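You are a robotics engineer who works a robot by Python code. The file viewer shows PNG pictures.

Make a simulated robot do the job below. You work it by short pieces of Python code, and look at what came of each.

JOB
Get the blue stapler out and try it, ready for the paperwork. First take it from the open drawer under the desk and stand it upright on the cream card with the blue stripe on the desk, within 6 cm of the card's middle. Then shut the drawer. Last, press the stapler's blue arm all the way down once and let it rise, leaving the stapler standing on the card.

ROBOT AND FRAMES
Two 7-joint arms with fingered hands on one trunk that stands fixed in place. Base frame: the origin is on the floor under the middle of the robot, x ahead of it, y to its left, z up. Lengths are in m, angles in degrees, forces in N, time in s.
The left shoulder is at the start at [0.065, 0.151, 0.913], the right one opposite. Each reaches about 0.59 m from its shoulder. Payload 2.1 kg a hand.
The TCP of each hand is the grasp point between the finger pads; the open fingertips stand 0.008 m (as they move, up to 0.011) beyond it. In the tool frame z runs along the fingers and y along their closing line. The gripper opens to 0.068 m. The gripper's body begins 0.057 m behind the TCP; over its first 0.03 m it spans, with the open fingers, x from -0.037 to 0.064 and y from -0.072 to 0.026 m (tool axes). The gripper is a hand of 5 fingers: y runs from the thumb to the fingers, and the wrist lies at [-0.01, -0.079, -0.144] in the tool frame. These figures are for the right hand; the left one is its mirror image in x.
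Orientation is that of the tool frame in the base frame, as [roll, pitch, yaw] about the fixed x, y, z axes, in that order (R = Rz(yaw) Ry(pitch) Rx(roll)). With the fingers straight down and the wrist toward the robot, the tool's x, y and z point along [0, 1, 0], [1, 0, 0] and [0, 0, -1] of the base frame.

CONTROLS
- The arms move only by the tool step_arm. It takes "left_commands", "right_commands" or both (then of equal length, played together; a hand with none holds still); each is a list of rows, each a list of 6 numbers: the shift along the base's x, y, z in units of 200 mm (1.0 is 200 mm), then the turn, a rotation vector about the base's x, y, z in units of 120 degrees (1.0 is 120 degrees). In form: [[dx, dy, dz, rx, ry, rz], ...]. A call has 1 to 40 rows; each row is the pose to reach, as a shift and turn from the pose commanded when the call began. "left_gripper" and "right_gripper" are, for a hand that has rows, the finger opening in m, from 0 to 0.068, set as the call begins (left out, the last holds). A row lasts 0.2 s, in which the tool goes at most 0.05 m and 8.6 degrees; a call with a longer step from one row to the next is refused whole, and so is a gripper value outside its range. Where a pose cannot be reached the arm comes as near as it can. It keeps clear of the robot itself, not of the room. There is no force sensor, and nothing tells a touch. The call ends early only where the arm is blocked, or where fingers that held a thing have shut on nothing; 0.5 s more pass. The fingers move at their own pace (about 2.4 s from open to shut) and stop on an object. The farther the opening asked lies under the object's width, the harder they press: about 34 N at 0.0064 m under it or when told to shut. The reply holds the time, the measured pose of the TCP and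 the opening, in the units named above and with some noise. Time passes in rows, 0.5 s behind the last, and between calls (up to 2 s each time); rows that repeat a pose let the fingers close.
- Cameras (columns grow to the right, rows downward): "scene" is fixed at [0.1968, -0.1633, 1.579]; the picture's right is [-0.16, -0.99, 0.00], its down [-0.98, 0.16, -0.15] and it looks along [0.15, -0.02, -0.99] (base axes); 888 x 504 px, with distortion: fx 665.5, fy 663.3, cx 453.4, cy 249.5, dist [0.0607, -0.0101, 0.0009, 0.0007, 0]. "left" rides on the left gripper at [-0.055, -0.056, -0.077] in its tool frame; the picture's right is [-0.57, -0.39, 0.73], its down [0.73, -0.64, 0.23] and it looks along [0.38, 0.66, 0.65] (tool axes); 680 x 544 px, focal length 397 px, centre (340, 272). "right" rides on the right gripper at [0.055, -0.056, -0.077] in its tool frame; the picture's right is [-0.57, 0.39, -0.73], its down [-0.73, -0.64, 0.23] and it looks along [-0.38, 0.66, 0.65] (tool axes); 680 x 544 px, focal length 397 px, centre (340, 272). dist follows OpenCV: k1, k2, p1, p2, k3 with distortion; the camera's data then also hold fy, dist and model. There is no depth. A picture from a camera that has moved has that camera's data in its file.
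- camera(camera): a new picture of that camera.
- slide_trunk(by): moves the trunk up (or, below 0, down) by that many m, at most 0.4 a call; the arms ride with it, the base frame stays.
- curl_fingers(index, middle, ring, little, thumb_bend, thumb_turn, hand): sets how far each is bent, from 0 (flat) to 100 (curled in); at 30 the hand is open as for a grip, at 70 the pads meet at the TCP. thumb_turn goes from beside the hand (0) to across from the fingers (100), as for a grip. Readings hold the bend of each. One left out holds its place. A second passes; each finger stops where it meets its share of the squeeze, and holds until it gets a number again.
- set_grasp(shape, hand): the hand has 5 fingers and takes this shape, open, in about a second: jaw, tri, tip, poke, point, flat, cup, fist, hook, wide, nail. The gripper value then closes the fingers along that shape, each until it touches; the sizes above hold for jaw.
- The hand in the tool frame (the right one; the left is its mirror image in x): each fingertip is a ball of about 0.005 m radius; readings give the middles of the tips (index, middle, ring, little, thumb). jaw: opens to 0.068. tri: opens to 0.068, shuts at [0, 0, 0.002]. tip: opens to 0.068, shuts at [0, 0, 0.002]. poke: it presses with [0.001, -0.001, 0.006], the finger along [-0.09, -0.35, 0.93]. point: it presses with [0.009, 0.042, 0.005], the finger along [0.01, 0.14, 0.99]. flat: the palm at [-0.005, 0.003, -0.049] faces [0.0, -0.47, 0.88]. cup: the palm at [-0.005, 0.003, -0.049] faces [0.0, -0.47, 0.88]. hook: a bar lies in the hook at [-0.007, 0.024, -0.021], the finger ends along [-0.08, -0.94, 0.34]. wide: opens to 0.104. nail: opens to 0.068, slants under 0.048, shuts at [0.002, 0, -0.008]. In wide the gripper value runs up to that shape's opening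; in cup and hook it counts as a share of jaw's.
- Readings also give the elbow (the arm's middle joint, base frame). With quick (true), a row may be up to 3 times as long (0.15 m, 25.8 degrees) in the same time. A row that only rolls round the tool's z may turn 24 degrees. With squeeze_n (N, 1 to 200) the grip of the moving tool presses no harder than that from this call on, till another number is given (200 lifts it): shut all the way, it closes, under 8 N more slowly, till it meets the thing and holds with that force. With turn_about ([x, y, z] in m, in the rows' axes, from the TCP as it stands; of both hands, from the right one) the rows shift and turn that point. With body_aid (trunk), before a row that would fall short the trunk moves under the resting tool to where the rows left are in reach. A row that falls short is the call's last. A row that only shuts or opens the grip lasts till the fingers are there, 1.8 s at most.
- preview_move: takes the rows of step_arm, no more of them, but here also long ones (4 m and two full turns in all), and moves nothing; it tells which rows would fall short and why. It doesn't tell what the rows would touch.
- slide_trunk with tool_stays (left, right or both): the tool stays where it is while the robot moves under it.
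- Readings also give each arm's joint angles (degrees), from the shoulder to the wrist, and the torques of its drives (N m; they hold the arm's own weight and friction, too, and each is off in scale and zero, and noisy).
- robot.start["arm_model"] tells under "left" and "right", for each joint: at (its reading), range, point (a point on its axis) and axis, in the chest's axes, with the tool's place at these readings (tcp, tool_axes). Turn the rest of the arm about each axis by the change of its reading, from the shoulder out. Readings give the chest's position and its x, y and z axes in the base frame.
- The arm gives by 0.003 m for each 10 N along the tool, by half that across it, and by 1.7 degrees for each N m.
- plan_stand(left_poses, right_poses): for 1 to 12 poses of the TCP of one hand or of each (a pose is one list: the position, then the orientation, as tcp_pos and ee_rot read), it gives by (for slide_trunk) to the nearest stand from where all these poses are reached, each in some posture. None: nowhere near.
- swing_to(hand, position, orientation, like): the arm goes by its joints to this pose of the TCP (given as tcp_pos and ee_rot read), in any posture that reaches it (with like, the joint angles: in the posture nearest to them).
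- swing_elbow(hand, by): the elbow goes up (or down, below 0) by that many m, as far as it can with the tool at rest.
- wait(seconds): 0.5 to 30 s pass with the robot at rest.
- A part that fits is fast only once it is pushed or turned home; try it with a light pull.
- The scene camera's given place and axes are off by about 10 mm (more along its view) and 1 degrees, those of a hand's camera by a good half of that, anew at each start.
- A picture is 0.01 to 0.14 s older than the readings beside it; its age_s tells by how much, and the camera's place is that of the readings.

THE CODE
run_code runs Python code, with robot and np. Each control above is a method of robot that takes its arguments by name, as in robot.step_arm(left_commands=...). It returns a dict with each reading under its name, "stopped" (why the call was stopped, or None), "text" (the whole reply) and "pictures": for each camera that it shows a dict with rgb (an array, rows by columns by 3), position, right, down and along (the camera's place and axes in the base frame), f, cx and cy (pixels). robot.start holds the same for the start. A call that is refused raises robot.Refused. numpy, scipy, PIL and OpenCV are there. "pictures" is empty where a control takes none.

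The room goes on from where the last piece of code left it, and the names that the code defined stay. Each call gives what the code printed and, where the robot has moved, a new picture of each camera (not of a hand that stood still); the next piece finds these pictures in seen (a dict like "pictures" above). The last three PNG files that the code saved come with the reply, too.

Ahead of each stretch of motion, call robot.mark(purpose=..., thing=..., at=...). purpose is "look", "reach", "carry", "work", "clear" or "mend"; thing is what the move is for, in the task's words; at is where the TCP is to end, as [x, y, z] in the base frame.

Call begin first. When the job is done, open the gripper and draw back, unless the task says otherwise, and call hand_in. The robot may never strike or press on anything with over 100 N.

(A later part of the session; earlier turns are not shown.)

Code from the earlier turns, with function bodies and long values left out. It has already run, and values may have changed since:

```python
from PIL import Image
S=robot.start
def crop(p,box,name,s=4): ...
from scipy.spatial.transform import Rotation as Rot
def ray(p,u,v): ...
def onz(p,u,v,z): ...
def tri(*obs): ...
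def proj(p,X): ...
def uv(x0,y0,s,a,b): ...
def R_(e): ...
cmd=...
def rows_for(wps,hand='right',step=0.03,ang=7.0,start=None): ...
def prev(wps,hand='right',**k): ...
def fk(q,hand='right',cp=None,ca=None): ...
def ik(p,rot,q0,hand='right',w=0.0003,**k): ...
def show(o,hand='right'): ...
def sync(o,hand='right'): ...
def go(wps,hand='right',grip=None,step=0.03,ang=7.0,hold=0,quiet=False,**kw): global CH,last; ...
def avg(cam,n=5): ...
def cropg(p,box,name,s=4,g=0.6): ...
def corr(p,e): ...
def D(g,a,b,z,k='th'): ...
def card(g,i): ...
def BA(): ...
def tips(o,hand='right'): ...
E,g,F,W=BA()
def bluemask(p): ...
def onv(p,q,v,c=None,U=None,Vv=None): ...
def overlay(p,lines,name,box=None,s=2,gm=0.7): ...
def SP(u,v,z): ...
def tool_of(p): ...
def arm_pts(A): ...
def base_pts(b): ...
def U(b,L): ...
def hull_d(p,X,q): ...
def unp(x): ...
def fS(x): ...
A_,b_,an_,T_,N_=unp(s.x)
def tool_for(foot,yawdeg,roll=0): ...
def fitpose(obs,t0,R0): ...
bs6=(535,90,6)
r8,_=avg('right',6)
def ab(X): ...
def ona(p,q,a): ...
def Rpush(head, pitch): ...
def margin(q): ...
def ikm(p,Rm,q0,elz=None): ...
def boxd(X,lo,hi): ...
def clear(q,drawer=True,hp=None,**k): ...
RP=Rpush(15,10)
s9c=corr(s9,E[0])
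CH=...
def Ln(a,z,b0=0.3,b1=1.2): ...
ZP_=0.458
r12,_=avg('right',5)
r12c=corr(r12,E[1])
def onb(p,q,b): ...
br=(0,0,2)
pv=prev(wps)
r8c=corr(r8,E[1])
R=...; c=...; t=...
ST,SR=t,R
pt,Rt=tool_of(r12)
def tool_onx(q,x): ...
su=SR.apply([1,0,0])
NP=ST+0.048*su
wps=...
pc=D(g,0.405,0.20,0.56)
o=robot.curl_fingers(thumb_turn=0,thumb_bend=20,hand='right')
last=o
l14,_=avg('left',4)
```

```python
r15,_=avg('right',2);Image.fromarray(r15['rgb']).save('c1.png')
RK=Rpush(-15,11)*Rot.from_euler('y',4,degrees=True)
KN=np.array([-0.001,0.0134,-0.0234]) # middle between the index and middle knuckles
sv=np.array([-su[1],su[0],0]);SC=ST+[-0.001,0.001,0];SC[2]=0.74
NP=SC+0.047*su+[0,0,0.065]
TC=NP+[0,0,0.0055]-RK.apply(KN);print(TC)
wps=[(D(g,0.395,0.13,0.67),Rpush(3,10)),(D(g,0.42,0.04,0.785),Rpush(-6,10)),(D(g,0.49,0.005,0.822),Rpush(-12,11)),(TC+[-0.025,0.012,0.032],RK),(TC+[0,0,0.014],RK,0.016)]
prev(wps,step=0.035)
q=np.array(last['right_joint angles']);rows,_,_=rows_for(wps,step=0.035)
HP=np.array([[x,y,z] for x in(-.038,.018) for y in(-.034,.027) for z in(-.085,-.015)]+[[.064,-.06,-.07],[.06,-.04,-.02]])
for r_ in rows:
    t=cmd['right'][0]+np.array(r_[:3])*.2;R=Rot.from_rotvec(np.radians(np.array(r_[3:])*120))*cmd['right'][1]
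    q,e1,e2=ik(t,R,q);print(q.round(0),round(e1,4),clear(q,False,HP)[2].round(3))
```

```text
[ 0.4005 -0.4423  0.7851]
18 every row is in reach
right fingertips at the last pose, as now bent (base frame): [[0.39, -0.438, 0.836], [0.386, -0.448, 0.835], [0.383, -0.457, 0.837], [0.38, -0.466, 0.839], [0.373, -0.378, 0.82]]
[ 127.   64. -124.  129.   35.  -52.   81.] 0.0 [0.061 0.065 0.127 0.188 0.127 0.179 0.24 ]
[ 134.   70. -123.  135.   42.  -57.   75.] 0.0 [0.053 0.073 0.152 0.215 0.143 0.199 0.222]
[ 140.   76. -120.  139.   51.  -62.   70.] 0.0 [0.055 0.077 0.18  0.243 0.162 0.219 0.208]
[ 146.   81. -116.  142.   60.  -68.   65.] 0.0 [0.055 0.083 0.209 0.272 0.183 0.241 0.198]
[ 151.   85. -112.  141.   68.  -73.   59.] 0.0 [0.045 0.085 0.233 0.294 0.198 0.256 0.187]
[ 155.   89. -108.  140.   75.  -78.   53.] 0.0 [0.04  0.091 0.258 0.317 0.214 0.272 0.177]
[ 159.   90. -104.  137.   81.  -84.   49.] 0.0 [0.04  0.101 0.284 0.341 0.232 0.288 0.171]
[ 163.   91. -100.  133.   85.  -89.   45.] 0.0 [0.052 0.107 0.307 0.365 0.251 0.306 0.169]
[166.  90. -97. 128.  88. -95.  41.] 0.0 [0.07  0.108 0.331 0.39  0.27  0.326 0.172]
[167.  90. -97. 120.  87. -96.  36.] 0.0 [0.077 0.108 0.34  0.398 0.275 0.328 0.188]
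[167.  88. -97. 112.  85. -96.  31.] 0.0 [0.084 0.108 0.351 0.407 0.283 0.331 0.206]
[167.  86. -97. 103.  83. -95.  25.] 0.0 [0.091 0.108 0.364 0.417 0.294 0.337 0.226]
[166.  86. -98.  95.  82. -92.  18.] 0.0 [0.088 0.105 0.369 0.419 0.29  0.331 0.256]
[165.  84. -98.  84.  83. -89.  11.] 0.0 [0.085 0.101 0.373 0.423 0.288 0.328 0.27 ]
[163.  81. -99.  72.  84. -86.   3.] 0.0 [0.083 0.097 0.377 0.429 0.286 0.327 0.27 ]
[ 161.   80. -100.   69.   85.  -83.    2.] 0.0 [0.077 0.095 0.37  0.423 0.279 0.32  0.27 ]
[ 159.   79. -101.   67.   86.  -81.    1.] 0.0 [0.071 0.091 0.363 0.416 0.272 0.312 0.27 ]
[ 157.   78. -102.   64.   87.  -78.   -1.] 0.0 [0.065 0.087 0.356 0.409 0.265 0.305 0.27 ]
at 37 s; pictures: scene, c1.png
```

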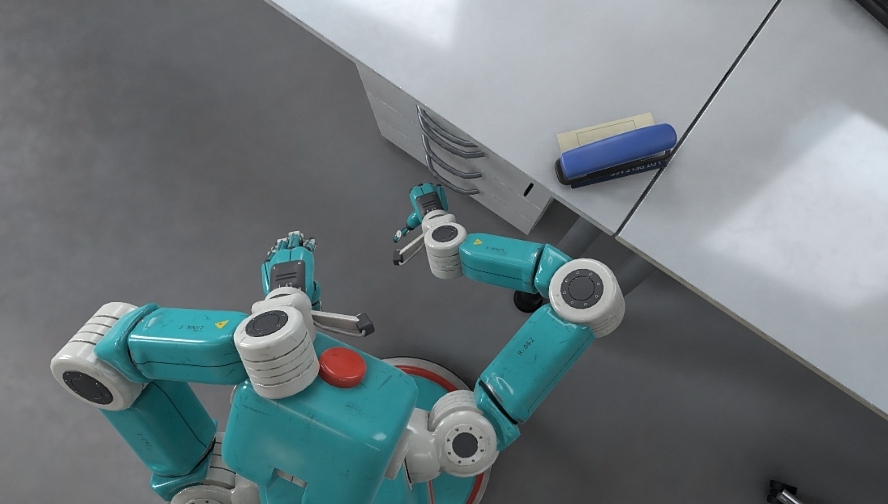

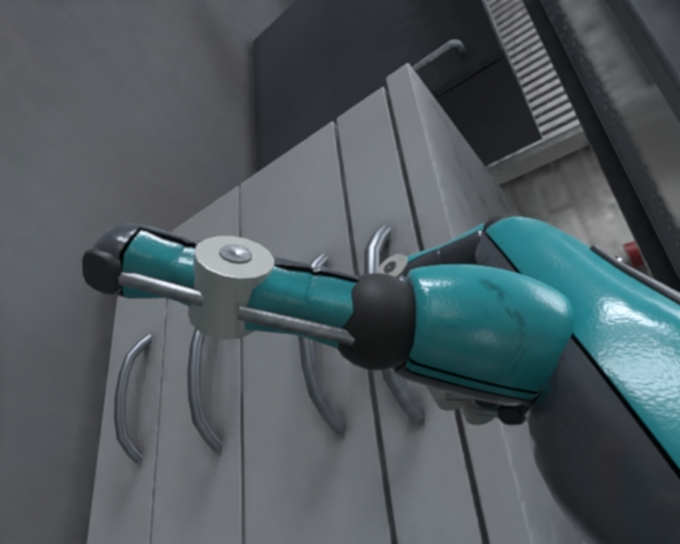

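```python
RK=Rpush(-6,11)*Rot.from_euler('y',4,degrees=True)
TC=NP+[0,0,0.0055]-RK.apply(KN);print(TC)
wps=[(D(g,0.398,0.13,0.67),Rpush(5,10)),(D(g,0.422,0.04,0.785),Rpush(0,10)),(D(g,0.49,0.0,0.82),Rpush(-4,11)),(TC+[-0.025,0.010,0.032],RK),(TC+[0,0,0.014],RK,0.016)]
pv=prev(wps+[(TC-[0,0,0.035],RK)],step=0.035)
if 'every row' in pv['text']:
    robot.mark(purpose='reach',thing="stapler's blue arm",at=TC.tolist())
    o=go(wps,step=0.035);O16=o
    r16,_=avg('right',6);r16c=corr(r16,E[1]);s16,_=avg('scene',5);s16c=corr(s16,E[0]);pt,Rt=tool_of(r16);print(pt,Rt.as_euler('xyz',degrees=True))
    cropg(r16,(0,0,680,544),'c1.png',2,0.6);cropg(s16,(535,90,695,230),'c2.png',6,0.7)
```

```text
[ 0.3999 -0.4436  0.7851]
20 every row is in reach
right fingertips at the last pose, as now bent (base frame): [[0.389, -0.441, 0.787], [0.387, -0.452, 0.786], [0.384, -0.461, 0.788], [0.383, -0.47, 0.79], [0.363, -0.384, 0.771]]
rows 18 cmd [ 0.3999 -0.4436  0.7991]
stopped None
  t 41.3
  right_tcp_pos [0.4003, -0.4428, 0.7991]
  right_ee_rot [169.2, -4.0, 84.9]
  right_opening 0.0577
  right_bend [100.0, 100.0, 100.0, 100.0, 24.0, 3.0]
  right_fingertips [[0.0039, -0.0048, -0.0377], [-0.0066, -0.005, -0.0384], [-0.0159, -0.0066, -0.0413], [-0.0246, -0.0062, -0.0454], [0.0715, -0.0227, -0.0559]]
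  right_joint angles [140.6, 76.1, -76.6, 56.1, 87.2, -84.7, -14.0]
  right_joint torques [3.55, -3.28, 1.65, 0.75, 0.08, 0.14, 0.08]
  right_elbow [0.1571, -0.3577, 0.8074]
  chest position [0.0786, -0.0026, 0.768]
  chest axes [[0.9416, 0.0008, -0.3369], [0.0, 1.0, 0.0023], [0.3369, -0.0021, 0.9416]]
  trunk travel left (down, up) [-0.006, 0.898]
[ 0.3993 -0.4432  0.7993] [169.1671  -3.7866  84.873 ]
at 41 s; pictures: scene, right, c1.png, c2.png
```

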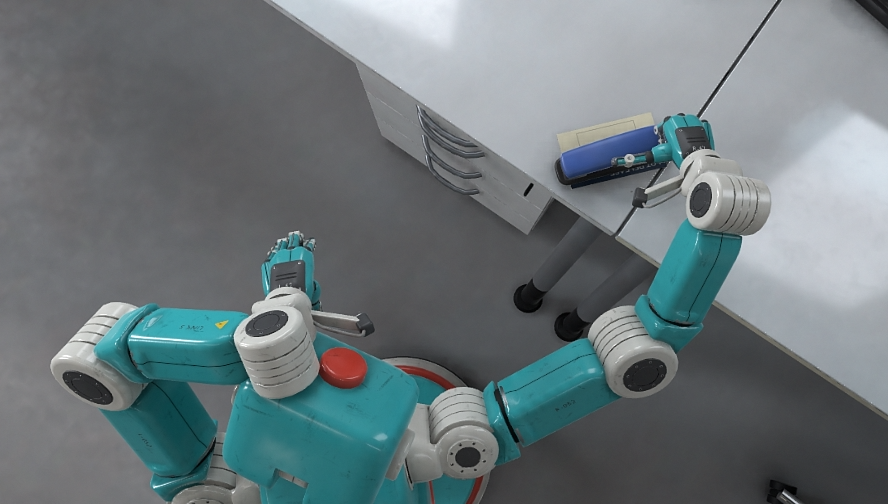

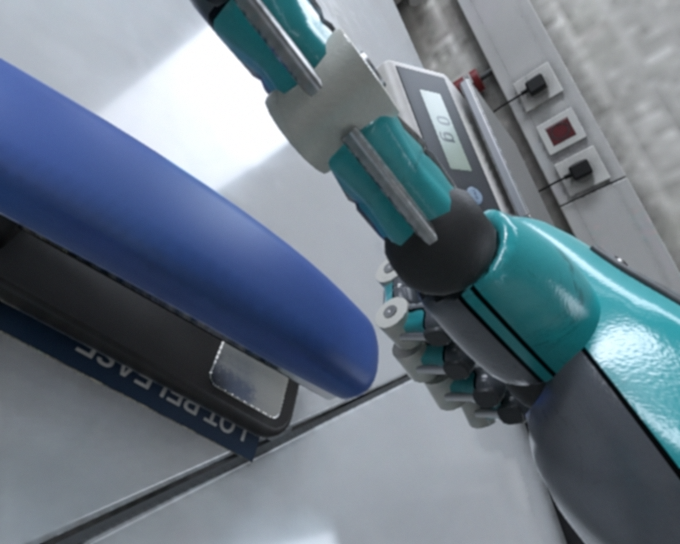

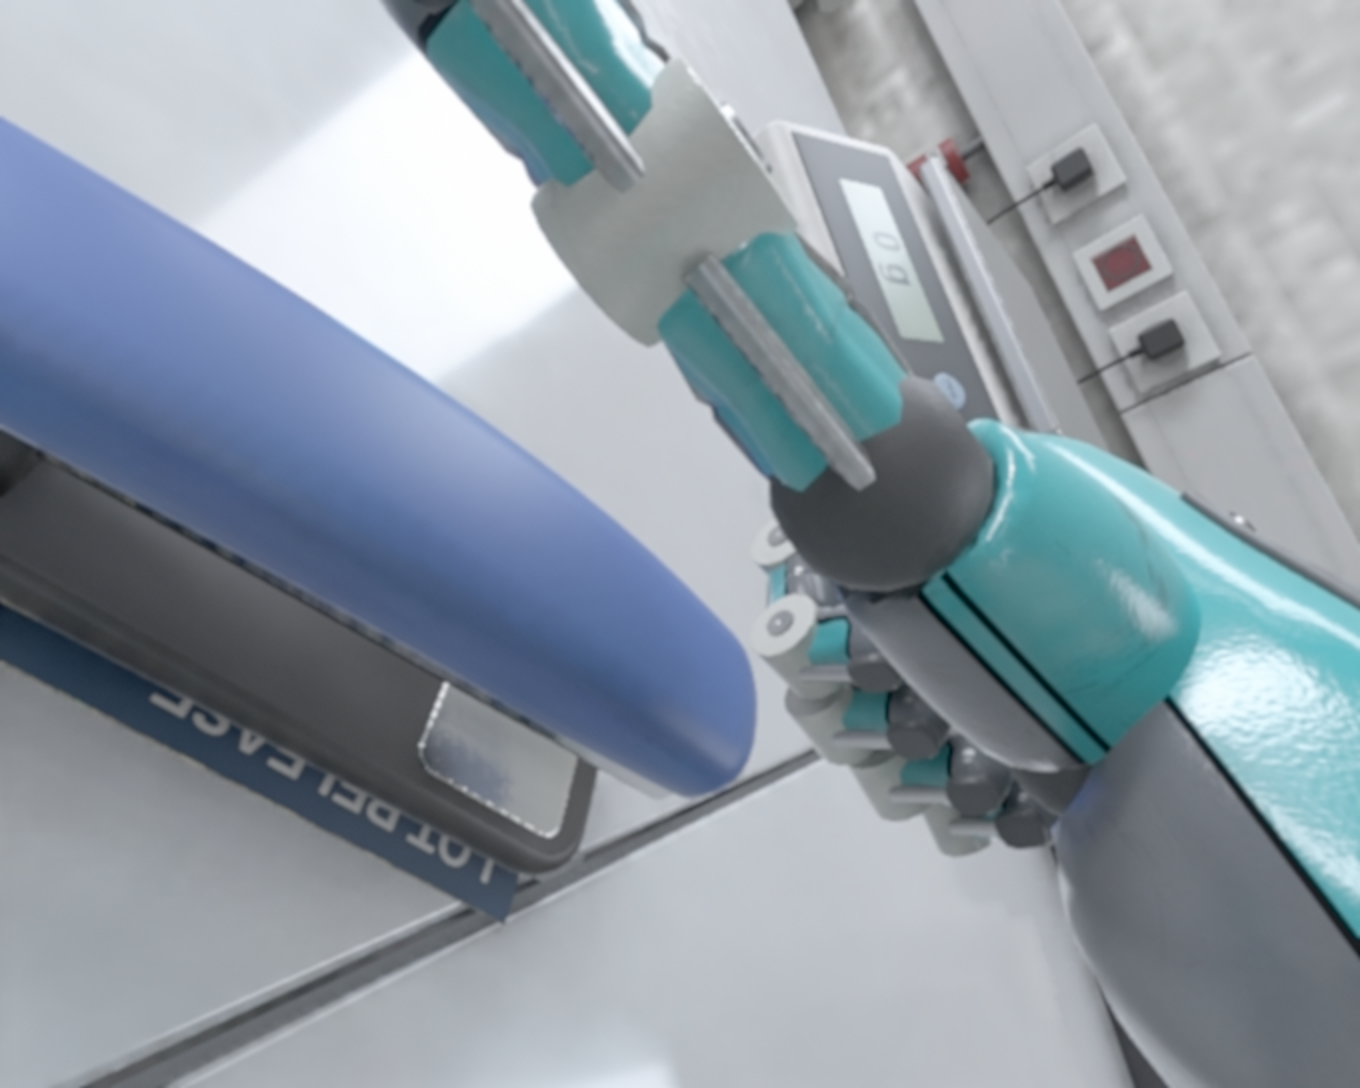

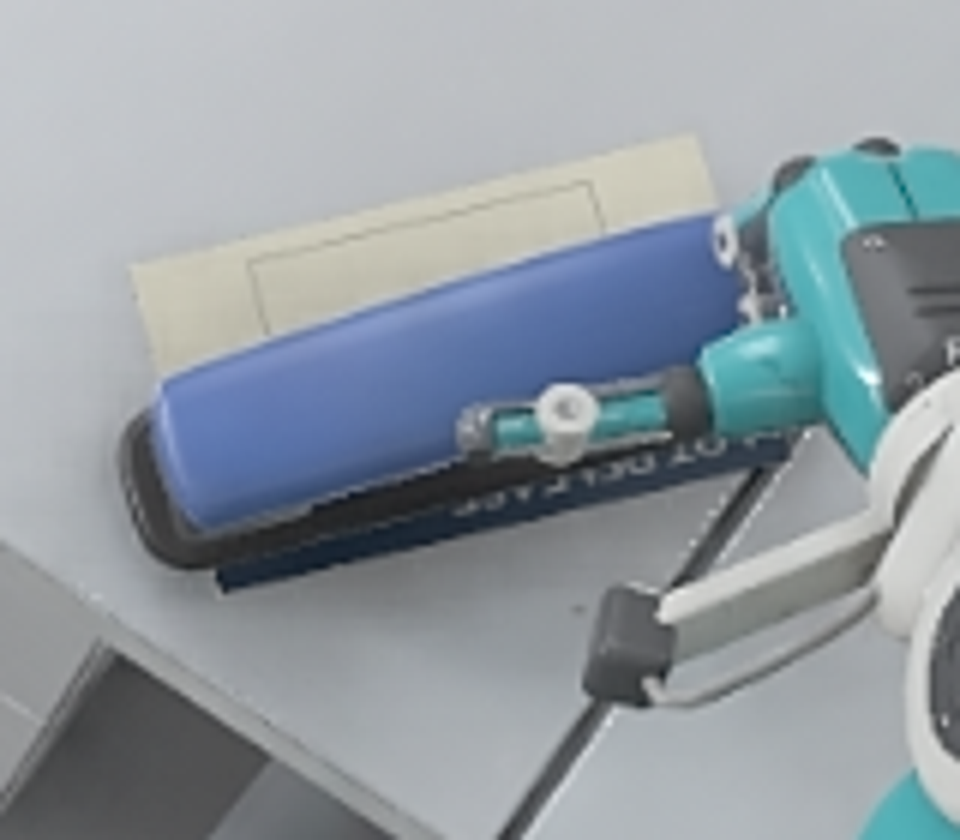

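```python
sobs=(s9c,U(bs6,[(152,410),(165,378),(300,322),(450,272),(600,234),(780,197),(830,222),(853,285),(828,345),(620,405),(400,470),(205,530)]),U(bs6,[(118,450),(135,412),(145,542),(185,571),(440,505),(790,418),(818,385)]),uv(*bs6,779,388))
t,R,c=fitpose([sobs,(r16c,U(br,[(0,117),(200,235),(435,388),(600,510),(740,643),(756,715),(735,778),(690,796),(600,757),(440,665),(200,535),(0,428)]),U(br,[(0,602),(250,730),(505,866),(545,873),(580,845),(596,772)]),uv(*br,553,837))],ST,SR)
print(t,R.as_euler('xyz',degrees=True),c);ST2,SR2=t,R
def loc(X): return SR2.inv().apply(X-ST2)
print('KN',loc(pt+Rt.apply(KN)))
for nm,a,b in [('PIP',(780,534),(722,241)),('DIP',(781,623),(747,306))]:
    X,e=tri((r16c,*uv(*br,*a)),(s16c,*uv(*bs6,*b)));print(nm,loc(X),Rt.inv().apply(X-pt),e)
print('card corner',onz(r16c,*uv(*br,506,923),0.74),card(g,2))
U_,V_=SR2.apply([1,0,0]),SR2.apply([0,1,0])
for v in (-0.007,-0.010,-0.013):print('magazine',onv(r16c,uv(*br,655,802),v,ST2,U_,V_)-[0,0,ST2[2]],onv(r16c,uv(*br,200,545),v,ST2,U_,V_)-[0,0,ST2[2]])
def force(o,o0,cpt=KN):
    q=np.array(o['right_joint angles']);J=[]
    for i in range(7):
        d=np.zeros(7);d[i]=0.01;a,T,_=fk(q+d);b,T2,_=fk(q-d);J.append((a+T@cpt-b-T2@cpt)/np.radians(0.02))
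    J=np.array(J);dt=np.array(o['right_joint torques'])-np.array(o0['right_joint torques']);w=np.array([1,1,1.5,1.5,4,4,4])
    return np.linalg.lstsq(J*w[:,None],dt*w,rcond=None)[0],J
print(force(O16,O16)[1][:,2])
```

```text
[ 0.4068 -0.4016  0.735 ] [  0.3631   0.3473 -84.6894] 26.435904623587664
KN [ 0.0444 -0.0027  0.0899]
PIP [0.0339 0.0026 0.0889] [ 0.0102  0.0163 -0.0211] [0.0009309842749156677, 0.0009309842749157382]
DIP [ 0.0353 -0.0117  0.0885] [ 0.0062  0.0027 -0.0235] [0.0015588590361675456, 0.0015588590361673518]
card corner [ 0.3834 -0.4703  0.74  ] [ 0.3849 -0.4691  0.7396]
magazine [ 0.0744 -0.007   0.0311] [-0.0166 -0.007   0.0216]
magazine [ 0.0702 -0.01    0.0355] [-0.0171 -0.01    0.0264]
magazine [ 0.0659 -0.013   0.04  ] [-0.0175 -0.013   0.0313]
[ 0.3102 -0.1525  0.2406  0.0755  0.0436  0.1065  0.0065]
at 41 s; pictures: none, as the robot has not moved
```

```python
U_[2]=0;V_[2]=0
H0=cmd['right'][0].copy();PC=H0+0.003*V_+0.003*U_-[0,0,0.0185]
def pd(d): return PC+U_*0.18*min(d,0.024)-[0,0,d]
robot.mark(purpose='work',thing="stapler's blue arm",at=pd(0.026).tolist())
o=go([(PC,None,0.01),(pd(0.018),None,0.0046)]);O17=o
print('force',force(o,O16)[0])
r17,_=avg('right',5);r17c=corr(r17,E[1]);print(tool_of(r17)[0]);cropg(r17,(0,0,680,544),'c1.png',2,0.6)
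```

```text
rows 6 cmd [ 0.4034 -0.4495  0.7626]
stopped None
  t 42.9
  right_tcp_pos [0.4036, -0.4491, 0.7633]
  right_ee_rot [169.1, -3.8, 85.0]
  right_opening 0.0577
  right_bend [100.0, 100.0, 100.0, 100.0, 23.0, 3.0]
  right_fingertips [[0.0039, -0.0048, -0.0377], [-0.0066, -0.005, -0.0384], [-0.0159, -0.0066, -0.0413], [-0.0246, -0.0062, -0.0454], [0.0715, -0.0227, -0.0559]]
  right_joint angles [132.7, 81.2, -77.6, 61.1, 91.6, -76.9, -14.4]
  right_joint torques [1.55, -2.18, 0.79, -0.15, -0.06, -0.14, 0.0]
  right_elbow [0.1474, -0.3637, 0.7881]
  chest position [0.0782, -0.0022, 0.768]
  chest axes [[0.9417, 0.0006, -0.3363], [0.0, 1.0, 0.0017], [0.3363, -0.0015, 0.9417]]
  trunk travel left (down, up) [-0.006, 0.898]
force [ 0.2984 -1.0607 -3.9469]
[ 0.4033 -0.449   0.7639]
at 43 s; pictures: scene, right, c1.png
```

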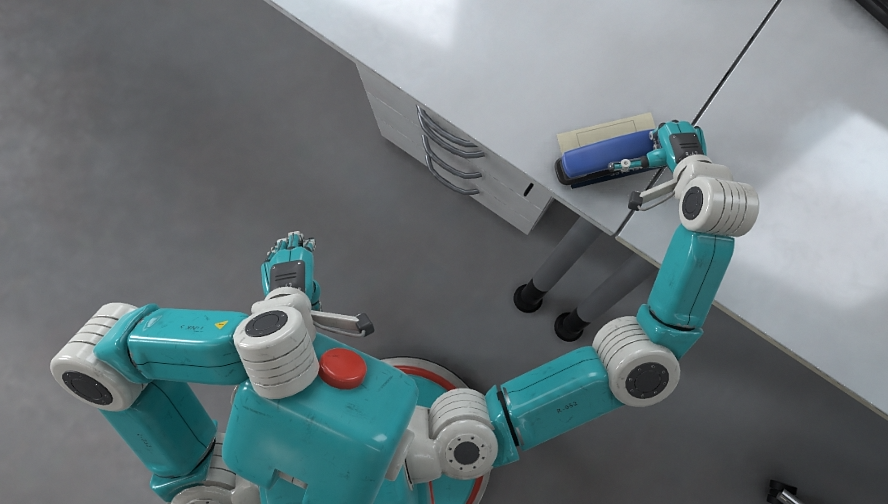

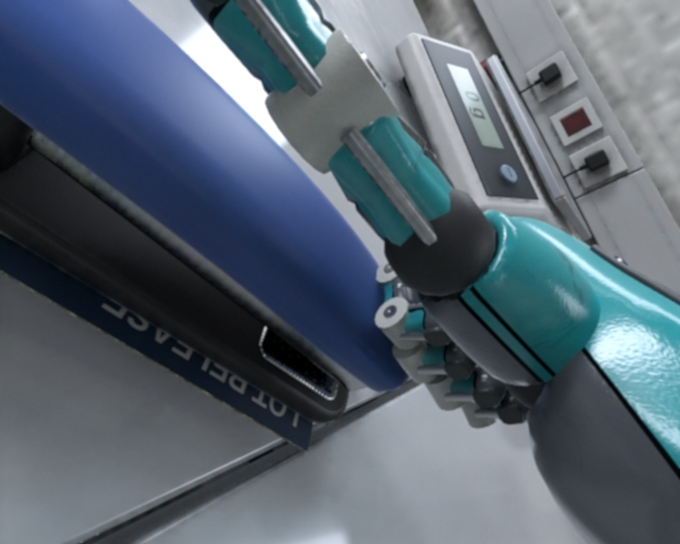

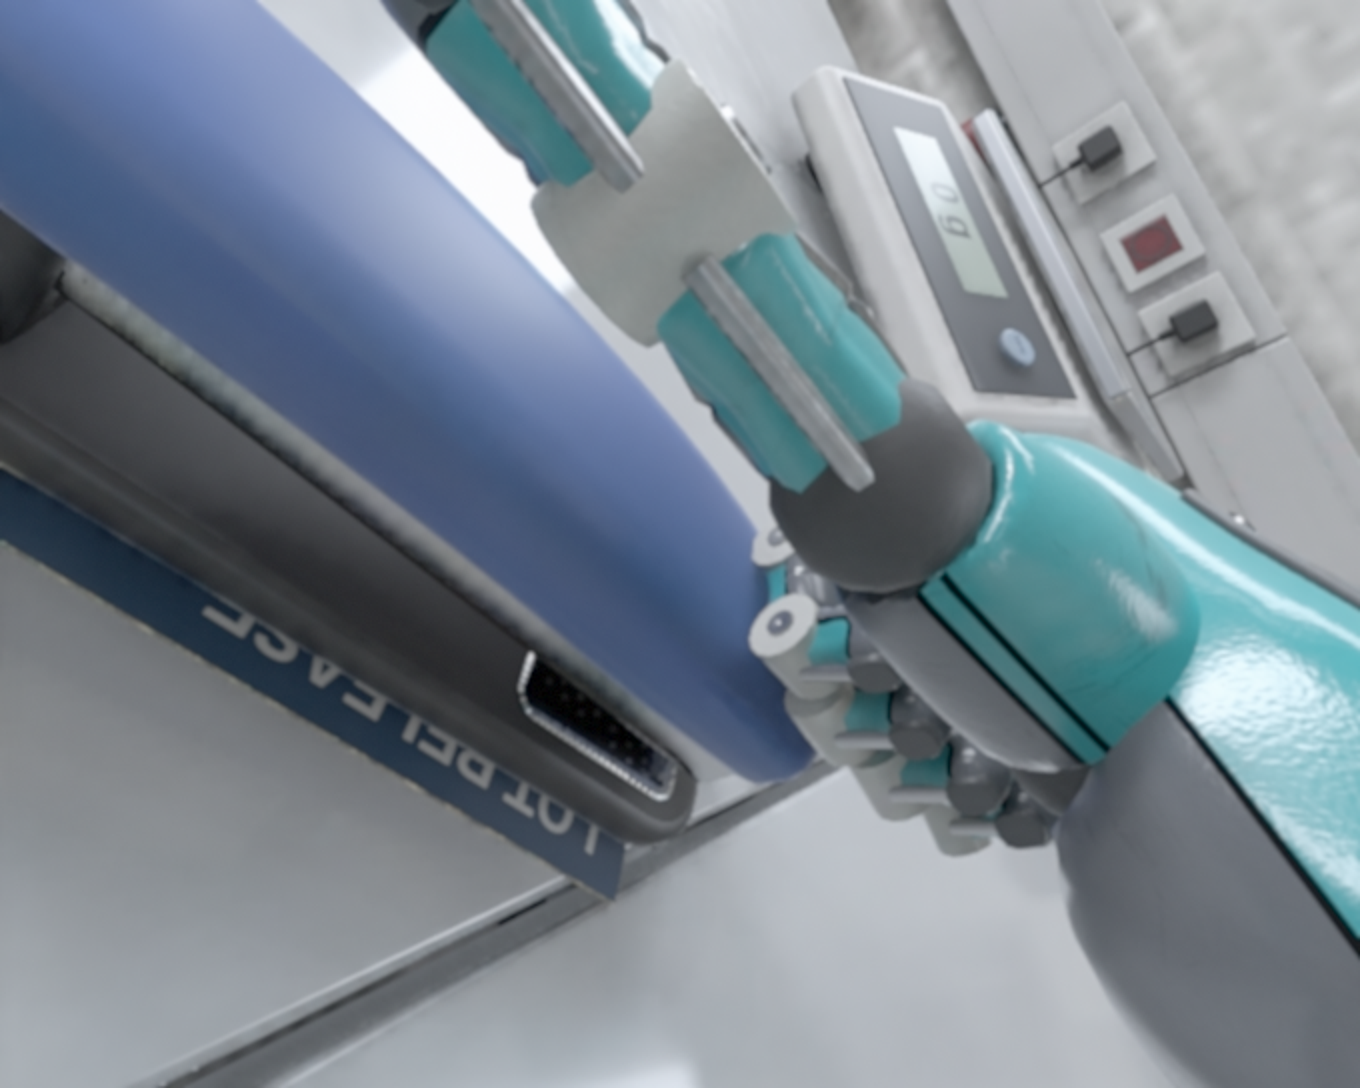

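```python
def mag(p,q,qan):
    A=onv(p,uv(*br,*qan),an_[1],ST2,U_,V_);M=onv(p,uv(*br,*q),-0.010,ST2,U_,V_);return M,A,M[2]-A[2]
print(mag(r16c,(655,802),(553,837)));m=mag(r17c,(700,783),(668,800));print(m)
d=0.018+float(np.clip(m[2]*0.85,0.002,0.007))+0.003;print(d)
robot.mark(purpose='work',thing="stapler's blue arm",at=pd(d).tolist())
o=go([(pd(d),None,0.003)]);O18=o
print('force',force(o,O16)[0])
r18,_=avg('right',5);r18c=corr(r18,E[1]);print(tool_of(r18)[0]);cropg(r18,(0,0,680,544),'c1.png',2,0.6)
```

```text
(array([ 0.0707, -0.01  ,  0.7702]), array([ 0.0689, -0.0125,  0.7443]), np.float64(0.025988320540013876))
(array([ 0.0705, -0.01  ,  0.7518]), array([ 0.0691, -0.0125,  0.7462]), np.float64(0.005613311518430031))
0.025771314790665523
rows 3 cmd [ 0.4035 -0.4506  0.7548]
stopped None
  t 43.7
  right_tcp_pos [0.4034, -0.4489, 0.7625]
  right_ee_rot [168.5, -3.7, 85.1]
  right_opening 0.0577
  right_bend [100.0, 100.0, 100.0, 100.0, 23.0, 3.0]
  right_fingertips [[0.0039, -0.0048, -0.0377], [-0.0069, -0.004, -0.039], [-0.0159, -0.0066, -0.0413], [-0.0246, -0.0062, -0.0454], [0.0715, -0.0227, -0.0559]]
  right_joint angles [131.9, 81.5, -77.6, 61.1, 92.1, -75.8, -14.9]
  right_joint torques [-3.81, -0.31, -3.35, -0.14, -0.31, -2.35, 0.03]
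  right_elbow [0.1445, -0.3621, 0.7882]
  chest position [0.0786, -0.0006, 0.7665]
  chest axes [[0.9424, 0.0, -0.3345], [0.0, 1.0, 0.0], [0.3345, 0.0, 0.9424]]
  trunk travel left (down, up) [-0.006, 0.898]
force [ -2.9044   3.0398 -19.9345]
[ 0.4033 -0.4494  0.7639]
at 44 s; pictures: scene, c1.png
```

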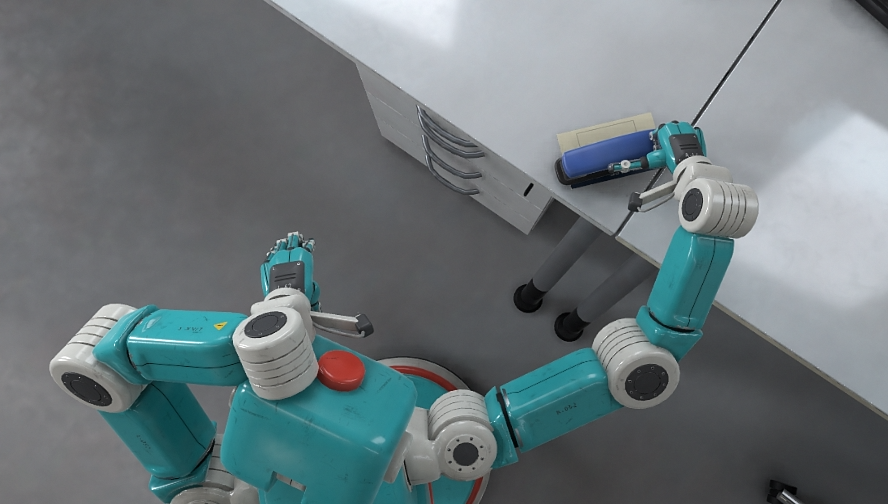

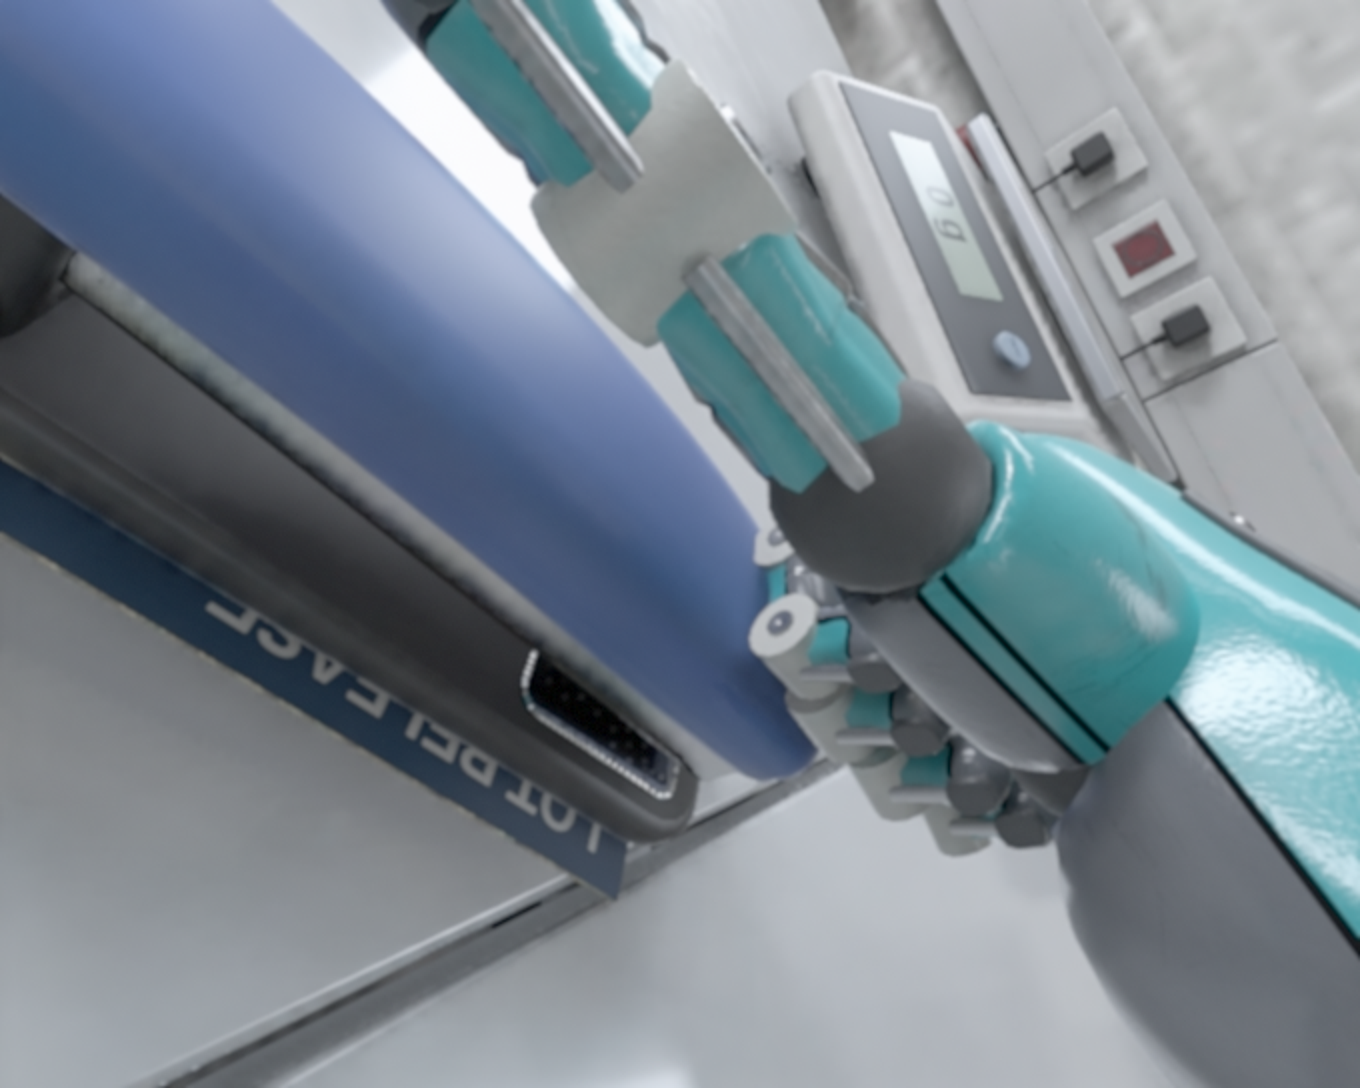

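```python
r18,_=avg('right',12);r18c=corr(r18,E[1]);s18,_=avg('scene',10)
print('cams',loc(r16c['position']),loc(r17c['position']),loc(r18c['position']))
def O(p,q,v): return onv(p,uv(*br,*q),v,ST2,U_,V_)
print('arm edge r16',[O(r16c,q,-0.0175) for q in [(0,428),(200,535),(440,665),(600,757)]])
print('arm edge r17',[O(r17c,q,-0.0175) for q in [(0,208),(230,378),(500,590),(720,757)]])
print('arm edge r18',[O(r18c,q,-0.0175) for q in [(0,192),(230,363),(500,583),(720,752)]])
for v in (-0.007,-0.010,-0.013):
    print(v,'r16',[O(r16c,q,v) for q in [(200,545),(655,802)]],'r17',[O(r17c,q,v) for q in [(62,293),(230,422),(700,783)]])
cropg(r18,(230,290,430,460),'c1.png',6,0.45);cropg(r16,(190,300,390,470),'c2.png',6,0.5);cropg(s18,(535,90,695,230),'c3.png',6,0.6)
```

```text
cams [-0.0277 -0.0789  0.1378] [-0.0216 -0.0758  0.1021] [-0.021  -0.0766  0.1014]
arm edge r16 [array([-0.0414, -0.0175,  0.7715]), array([-0.0188, -0.0175,  0.7751]), array([ 0.0153, -0.0175,  0.7801]), array([ 0.0449, -0.0175,  0.7832])]
arm edge r17 [array([-0.0424, -0.0175,  0.7697]), array([-0.0217, -0.0175,  0.7701]), array([ 0.0135, -0.0175,  0.7691]), array([ 0.0557, -0.0175,  0.7689])]
arm edge r18 [array([-0.0425, -0.0175,  0.7706]), array([-0.022 , -0.0175,  0.7712]), array([ 0.0133, -0.0175,  0.7698]), array([ 0.055 , -0.0175,  0.7697])]
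-0.007 r16 [array([-0.0165, -0.007 ,  0.7564]), array([ 0.0749, -0.007 ,  0.7658])] r17 [array([-0.0386, -0.007 ,  0.7529]), array([-0.0187, -0.007 ,  0.752 ]), array([ 0.0746, -0.007 ,  0.748 ])]
-0.01 r16 [array([-0.0169, -0.01  ,  0.7612]), array([ 0.0707, -0.01  ,  0.7702])] r17 [array([-0.0379, -0.01  ,  0.7565]), array([-0.0188, -0.01  ,  0.7557]), array([ 0.0705, -0.01  ,  0.7518])]
-0.013 r16 [array([-0.0173, -0.013 ,  0.766 ]), array([ 0.0665, -0.013 ,  0.7746])] r17 [array([-0.0371, -0.013 ,  0.7601]), array([-0.0189, -0.013 ,  0.7593]), array([ 0.0664, -0.013 ,  0.7557])]
at 44 s; pictures: c1.png, c2.png, c3.png
```

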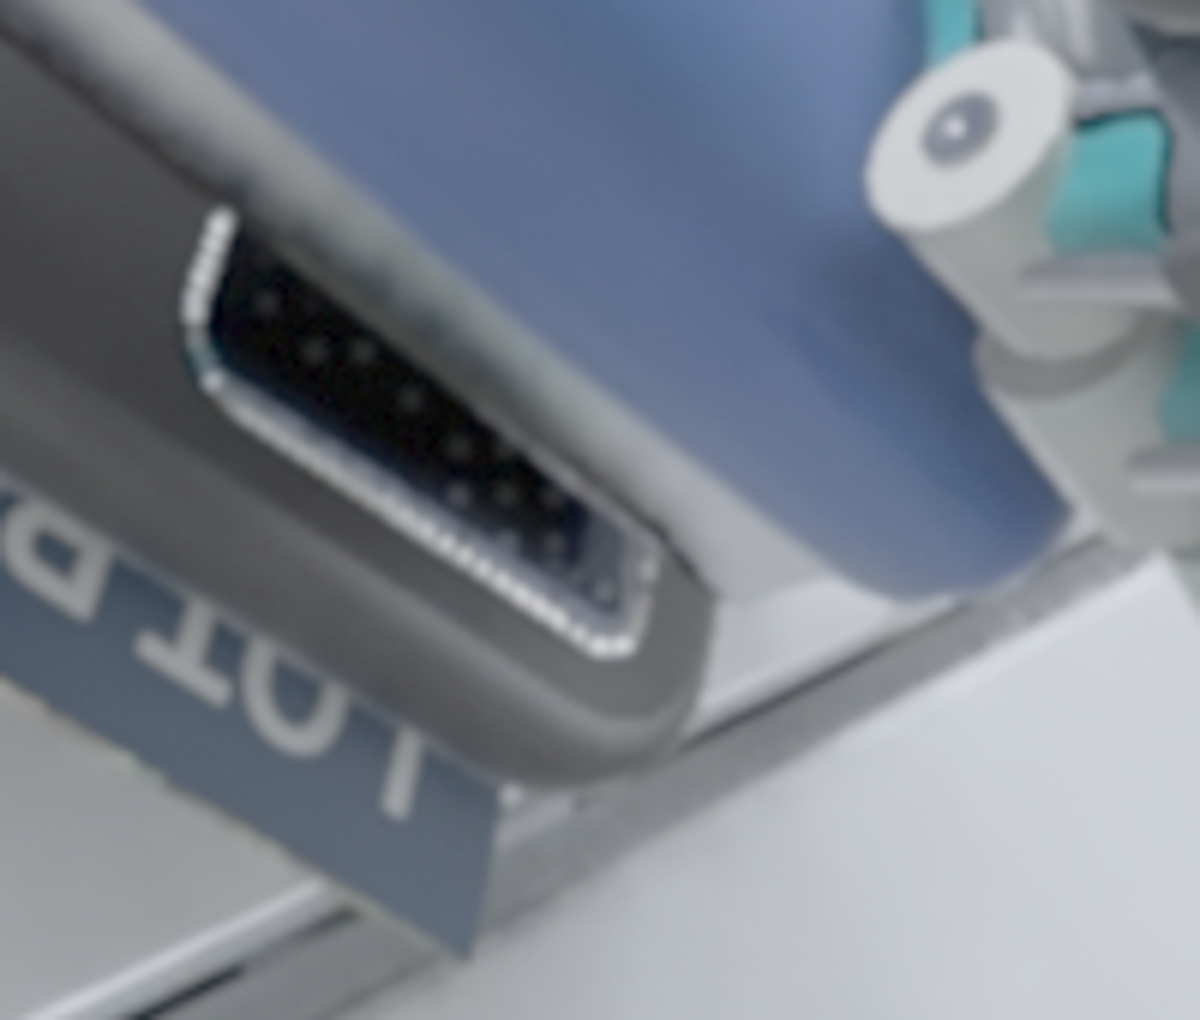

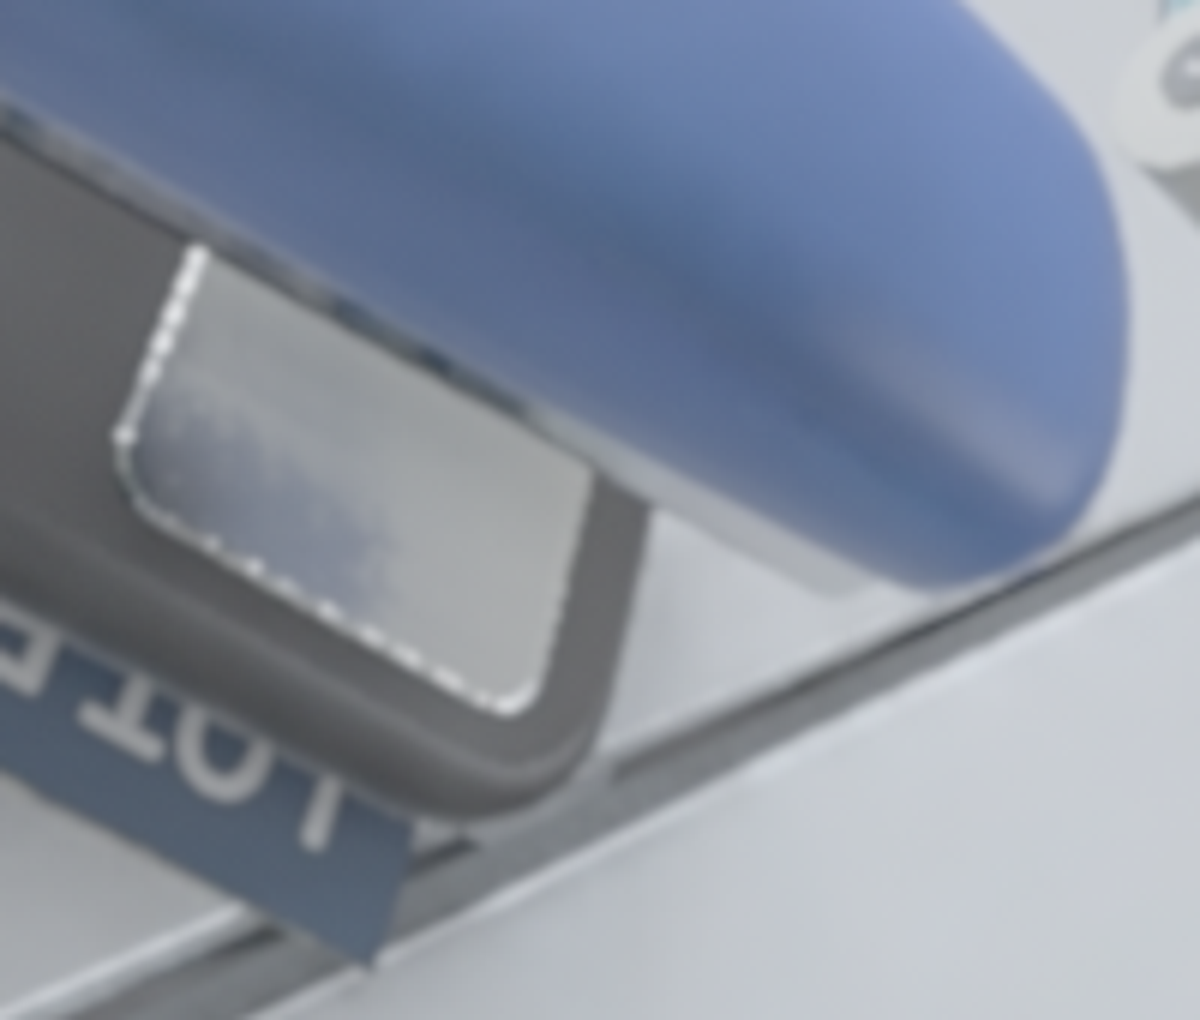

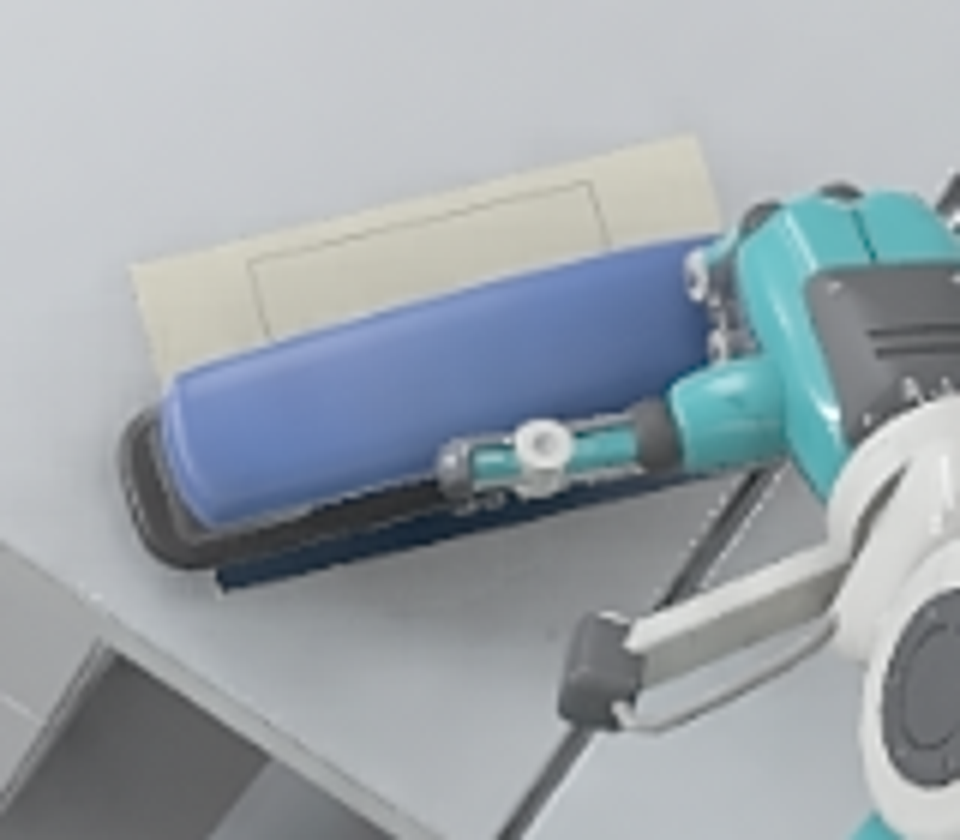

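```python
d=0.0345
robot.mark(purpose='work',thing="stapler's blue arm",at=pd(d).tolist())
o=go([(pd(d),None,0.003)]);O19=o
print('force',force(o,O16)[0])
r19,_=avg('right',6);r19c=corr(r19,E[1]);print(tool_of(r19)[0]);cropg(r19,(0,0,680,544),'c1.png',2,0.6)
```

```text
rows 3 cmd [ 0.4035 -0.4506  0.7461]
stopped stopped in row 3 (right hand): the arm was blocked; the commanded pose is now the measured one
  t 44.9
  right_tcp_pos [0.406, -0.4509, 0.762]
  right_ee_rot [167.6, -3.7, 85.1]
  right_opening 0.0575
  right_bend [100.0, 100.0, 100.0, 100.0, 23.0, 3.0]
  right_fingertips [[0.0039, -0.0048, -0.0377], [-0.0066, -0.0036, -0.038], [-0.0159, -0.0066, -0.0413], [-0.0246, -0.0062, -0.0454], [0.0715, -0.0227, -0.0559]]
  right_joint angles [131.4, 82.0, -76.7, 61.8, 92.1, -75.1, -14.8]
  right_joint torques [0.87, -1.85, 0.28, 0.28, 0.07, -0.6, 0.05]
  right_elbow [0.1432, -0.3636, 0.7881]
  chest position [0.0792, -0.0012, 0.7676]
  chest axes [[0.9414, 0.0009, -0.3372], [-0.0003, 1.0, 0.0017], [0.3372, -0.0015, 0.9414]]
  trunk travel left (down, up) [-0.007, 0.897]
t: 44.9
left_tcp_pos: [0.3005, -0.0208, 0.8656]
left_ee_rot: [-179.7, -0.3, 90.1]
left_opening: 0.0677
left_shape: jaw
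left_bend: [30.0, 30.0, 30.0, 30.0, 30.0, 97.0]
left_fingertips: [[-0.0042, 0.0382, 0.0029], [0.007, 0.0397, 0.0028], [0.0178, 0.0391, -0.0001], [0.0282, 0.0366, -0.0127], [-0.0001, -0.0386, 0.0007]]
left_joint angles: [153.5, 11.0, -65.7, 94.5, 99.8, -115.0, 87.1]
left_joint torques: [4.02, -0.14, 2.72, -1.16, -0.14, -0.03, 0.05]
left_elbow: [0.2414, 0.1699, 0.9217]
right_tcp_pos: [0.406, -0.4509, 0.762]
right_ee_rot: [167.6, -3.7, 85.1]
right_opening: 0.0575
right_shape: fingers
right_bend: [100.0, 100.0, 100.0, 100.0, 23.0, 3.0]
right_fingertips: [[0.0039, -0.0048, -0.0377], [-0.0066, -0.0036, -0.038], [-0.0159, -0.0066, -0.0413], [-0.0246, -0.0062, -0.0454], [0.0715, -0.0227, -0.0559]]
right_joint angles: [131.4, 82.0, -76.7, 61.8, 92.1, -75.1, -14.8]
right_joint torques: [0.87, -1.85, 0.28, 0.28, 0.07, -0.6, 0.05]
right_elbow: [0.1432, -0.3636, 0.7881]
right joints allow a turn about the tool's z of: [120.0, -20.0]
trunk travel left (down, up): [-0.007, 0.897]
chest position: [0.0792, -0.0012, 0.7676]
chest axes: [[0.9414, 0.0009, -0.3372], [-0.0003, 1.0, 0.0017], [0.3372, -0.0015, 0.9414]]
stopped in row 3 (right hand): the arm was blocked; the commanded pose is now the measured one
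force [-1.4267  0.9271 -5.8553]
[ 0.4045 -0.451   0.7623]
at 45 s; pictures: scene, c1.png
```

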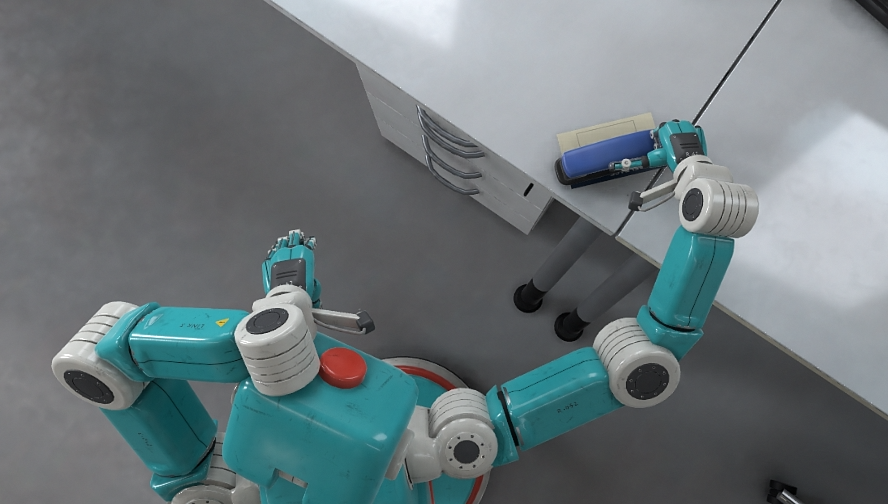

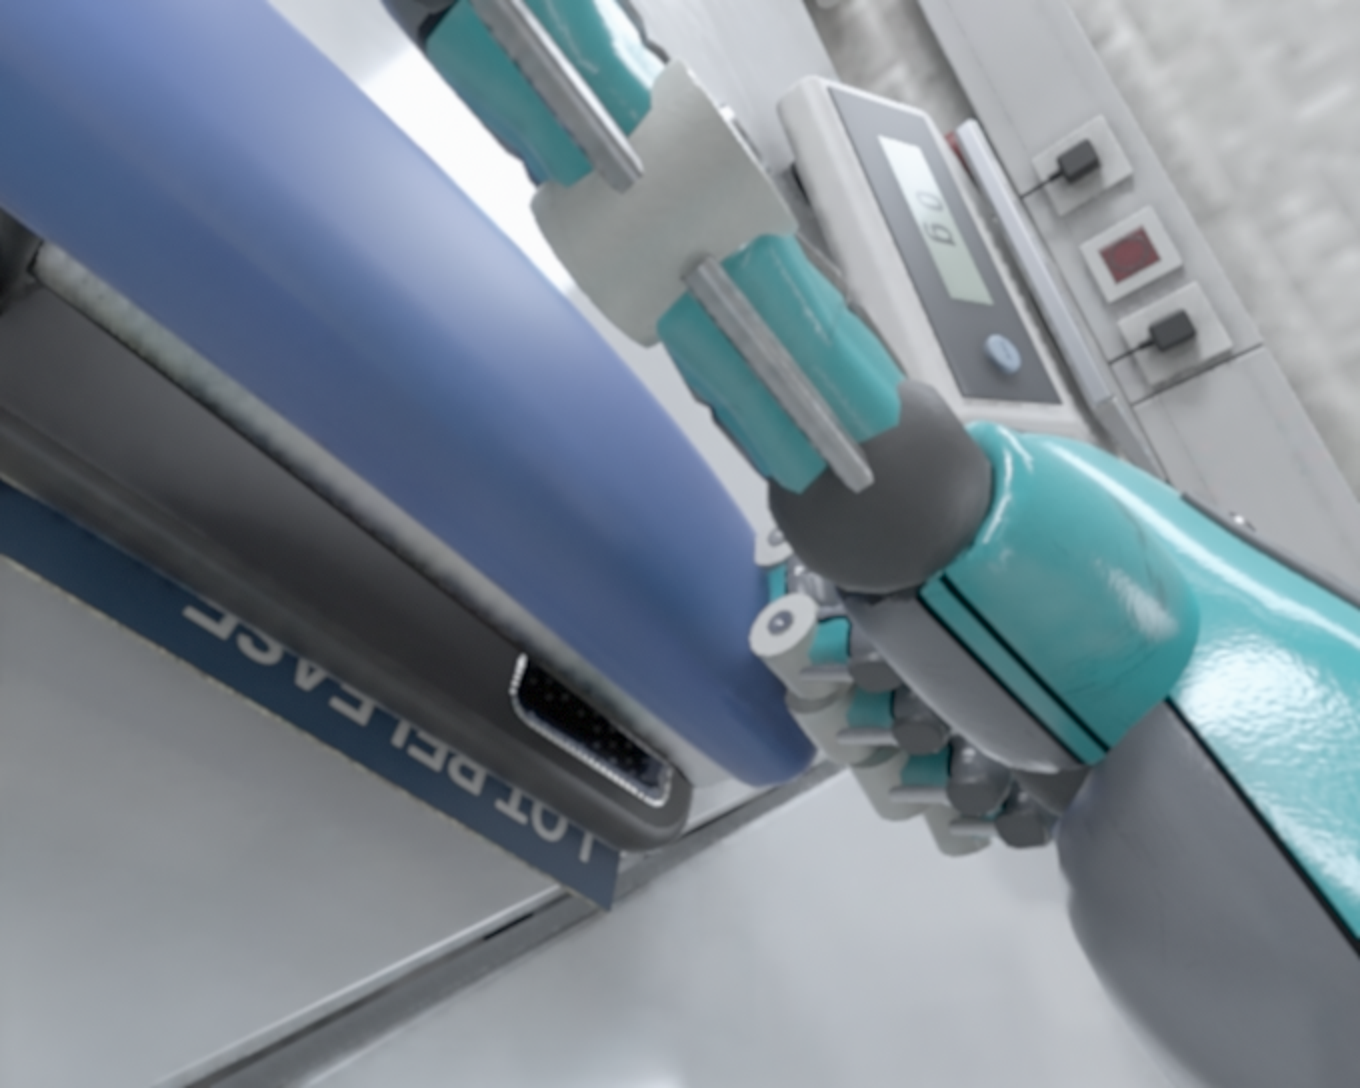

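```python
from scipy.ndimage import map_coordinates
def rect(p,z,us,vs):
    uu,vv=np.meshgrid(us,vs);X=ST2*[1,1,0]+uu.reshape(-1,1)*U_+vv.reshape(-1,1)*V_+[0,0,z];q=proj(p,X)
    return np.stack([map_coordinates(p['f32'][...,c],[q[:,1],q[:,0]],order=3) for c in range(3)],1).reshape(len(vs),len(us),3)
us=np.arange(0.025,0.085,0.00005);vs=np.arange(0.002,-0.018,-0.00005)
ims=[rect(p,0.7462,us,vs) for p in (r17c,r18c,r19c)]
Image.fromarray((255*(np.vstack(ims).clip(0,255)/255)**.5).astype(np.uint8)).save('c1.png')
for im in ims:
  out=[]
  for u0 in (0.046,0.052,0.058):
    pr=im[:,(us>u0)&(us<u0+0.005)].mean((1,2));m1=vs<-0.011;i=np.argmax(pr*m1);gr=-np.gradient(pr);m2=(vs>-0.008)&(vs<-0.002);j=np.argmax(gr*m2)
    out.append((round(vs[i]*1000,2),round(vs[j]*1000,2),round((vs[j]-vs[i])*1000,2)))
  print(np.array(out).tolist())
```

```text
[[-13.35, -4.4, 8.95], [-13.2, -4.95, 8.25], [-13.25, -5.35, 7.9]]
[[-12.6, -3.45, 9.15], [-12.5, -3.95, 8.55], [-12.45, -4.5, 7.95]]
[[-14.45, -5.5, 8.95], [-14.4, -6.1, 8.3], [-14.35, -6.5, 7.85]]
at 45 s; pictures: c1.png
```

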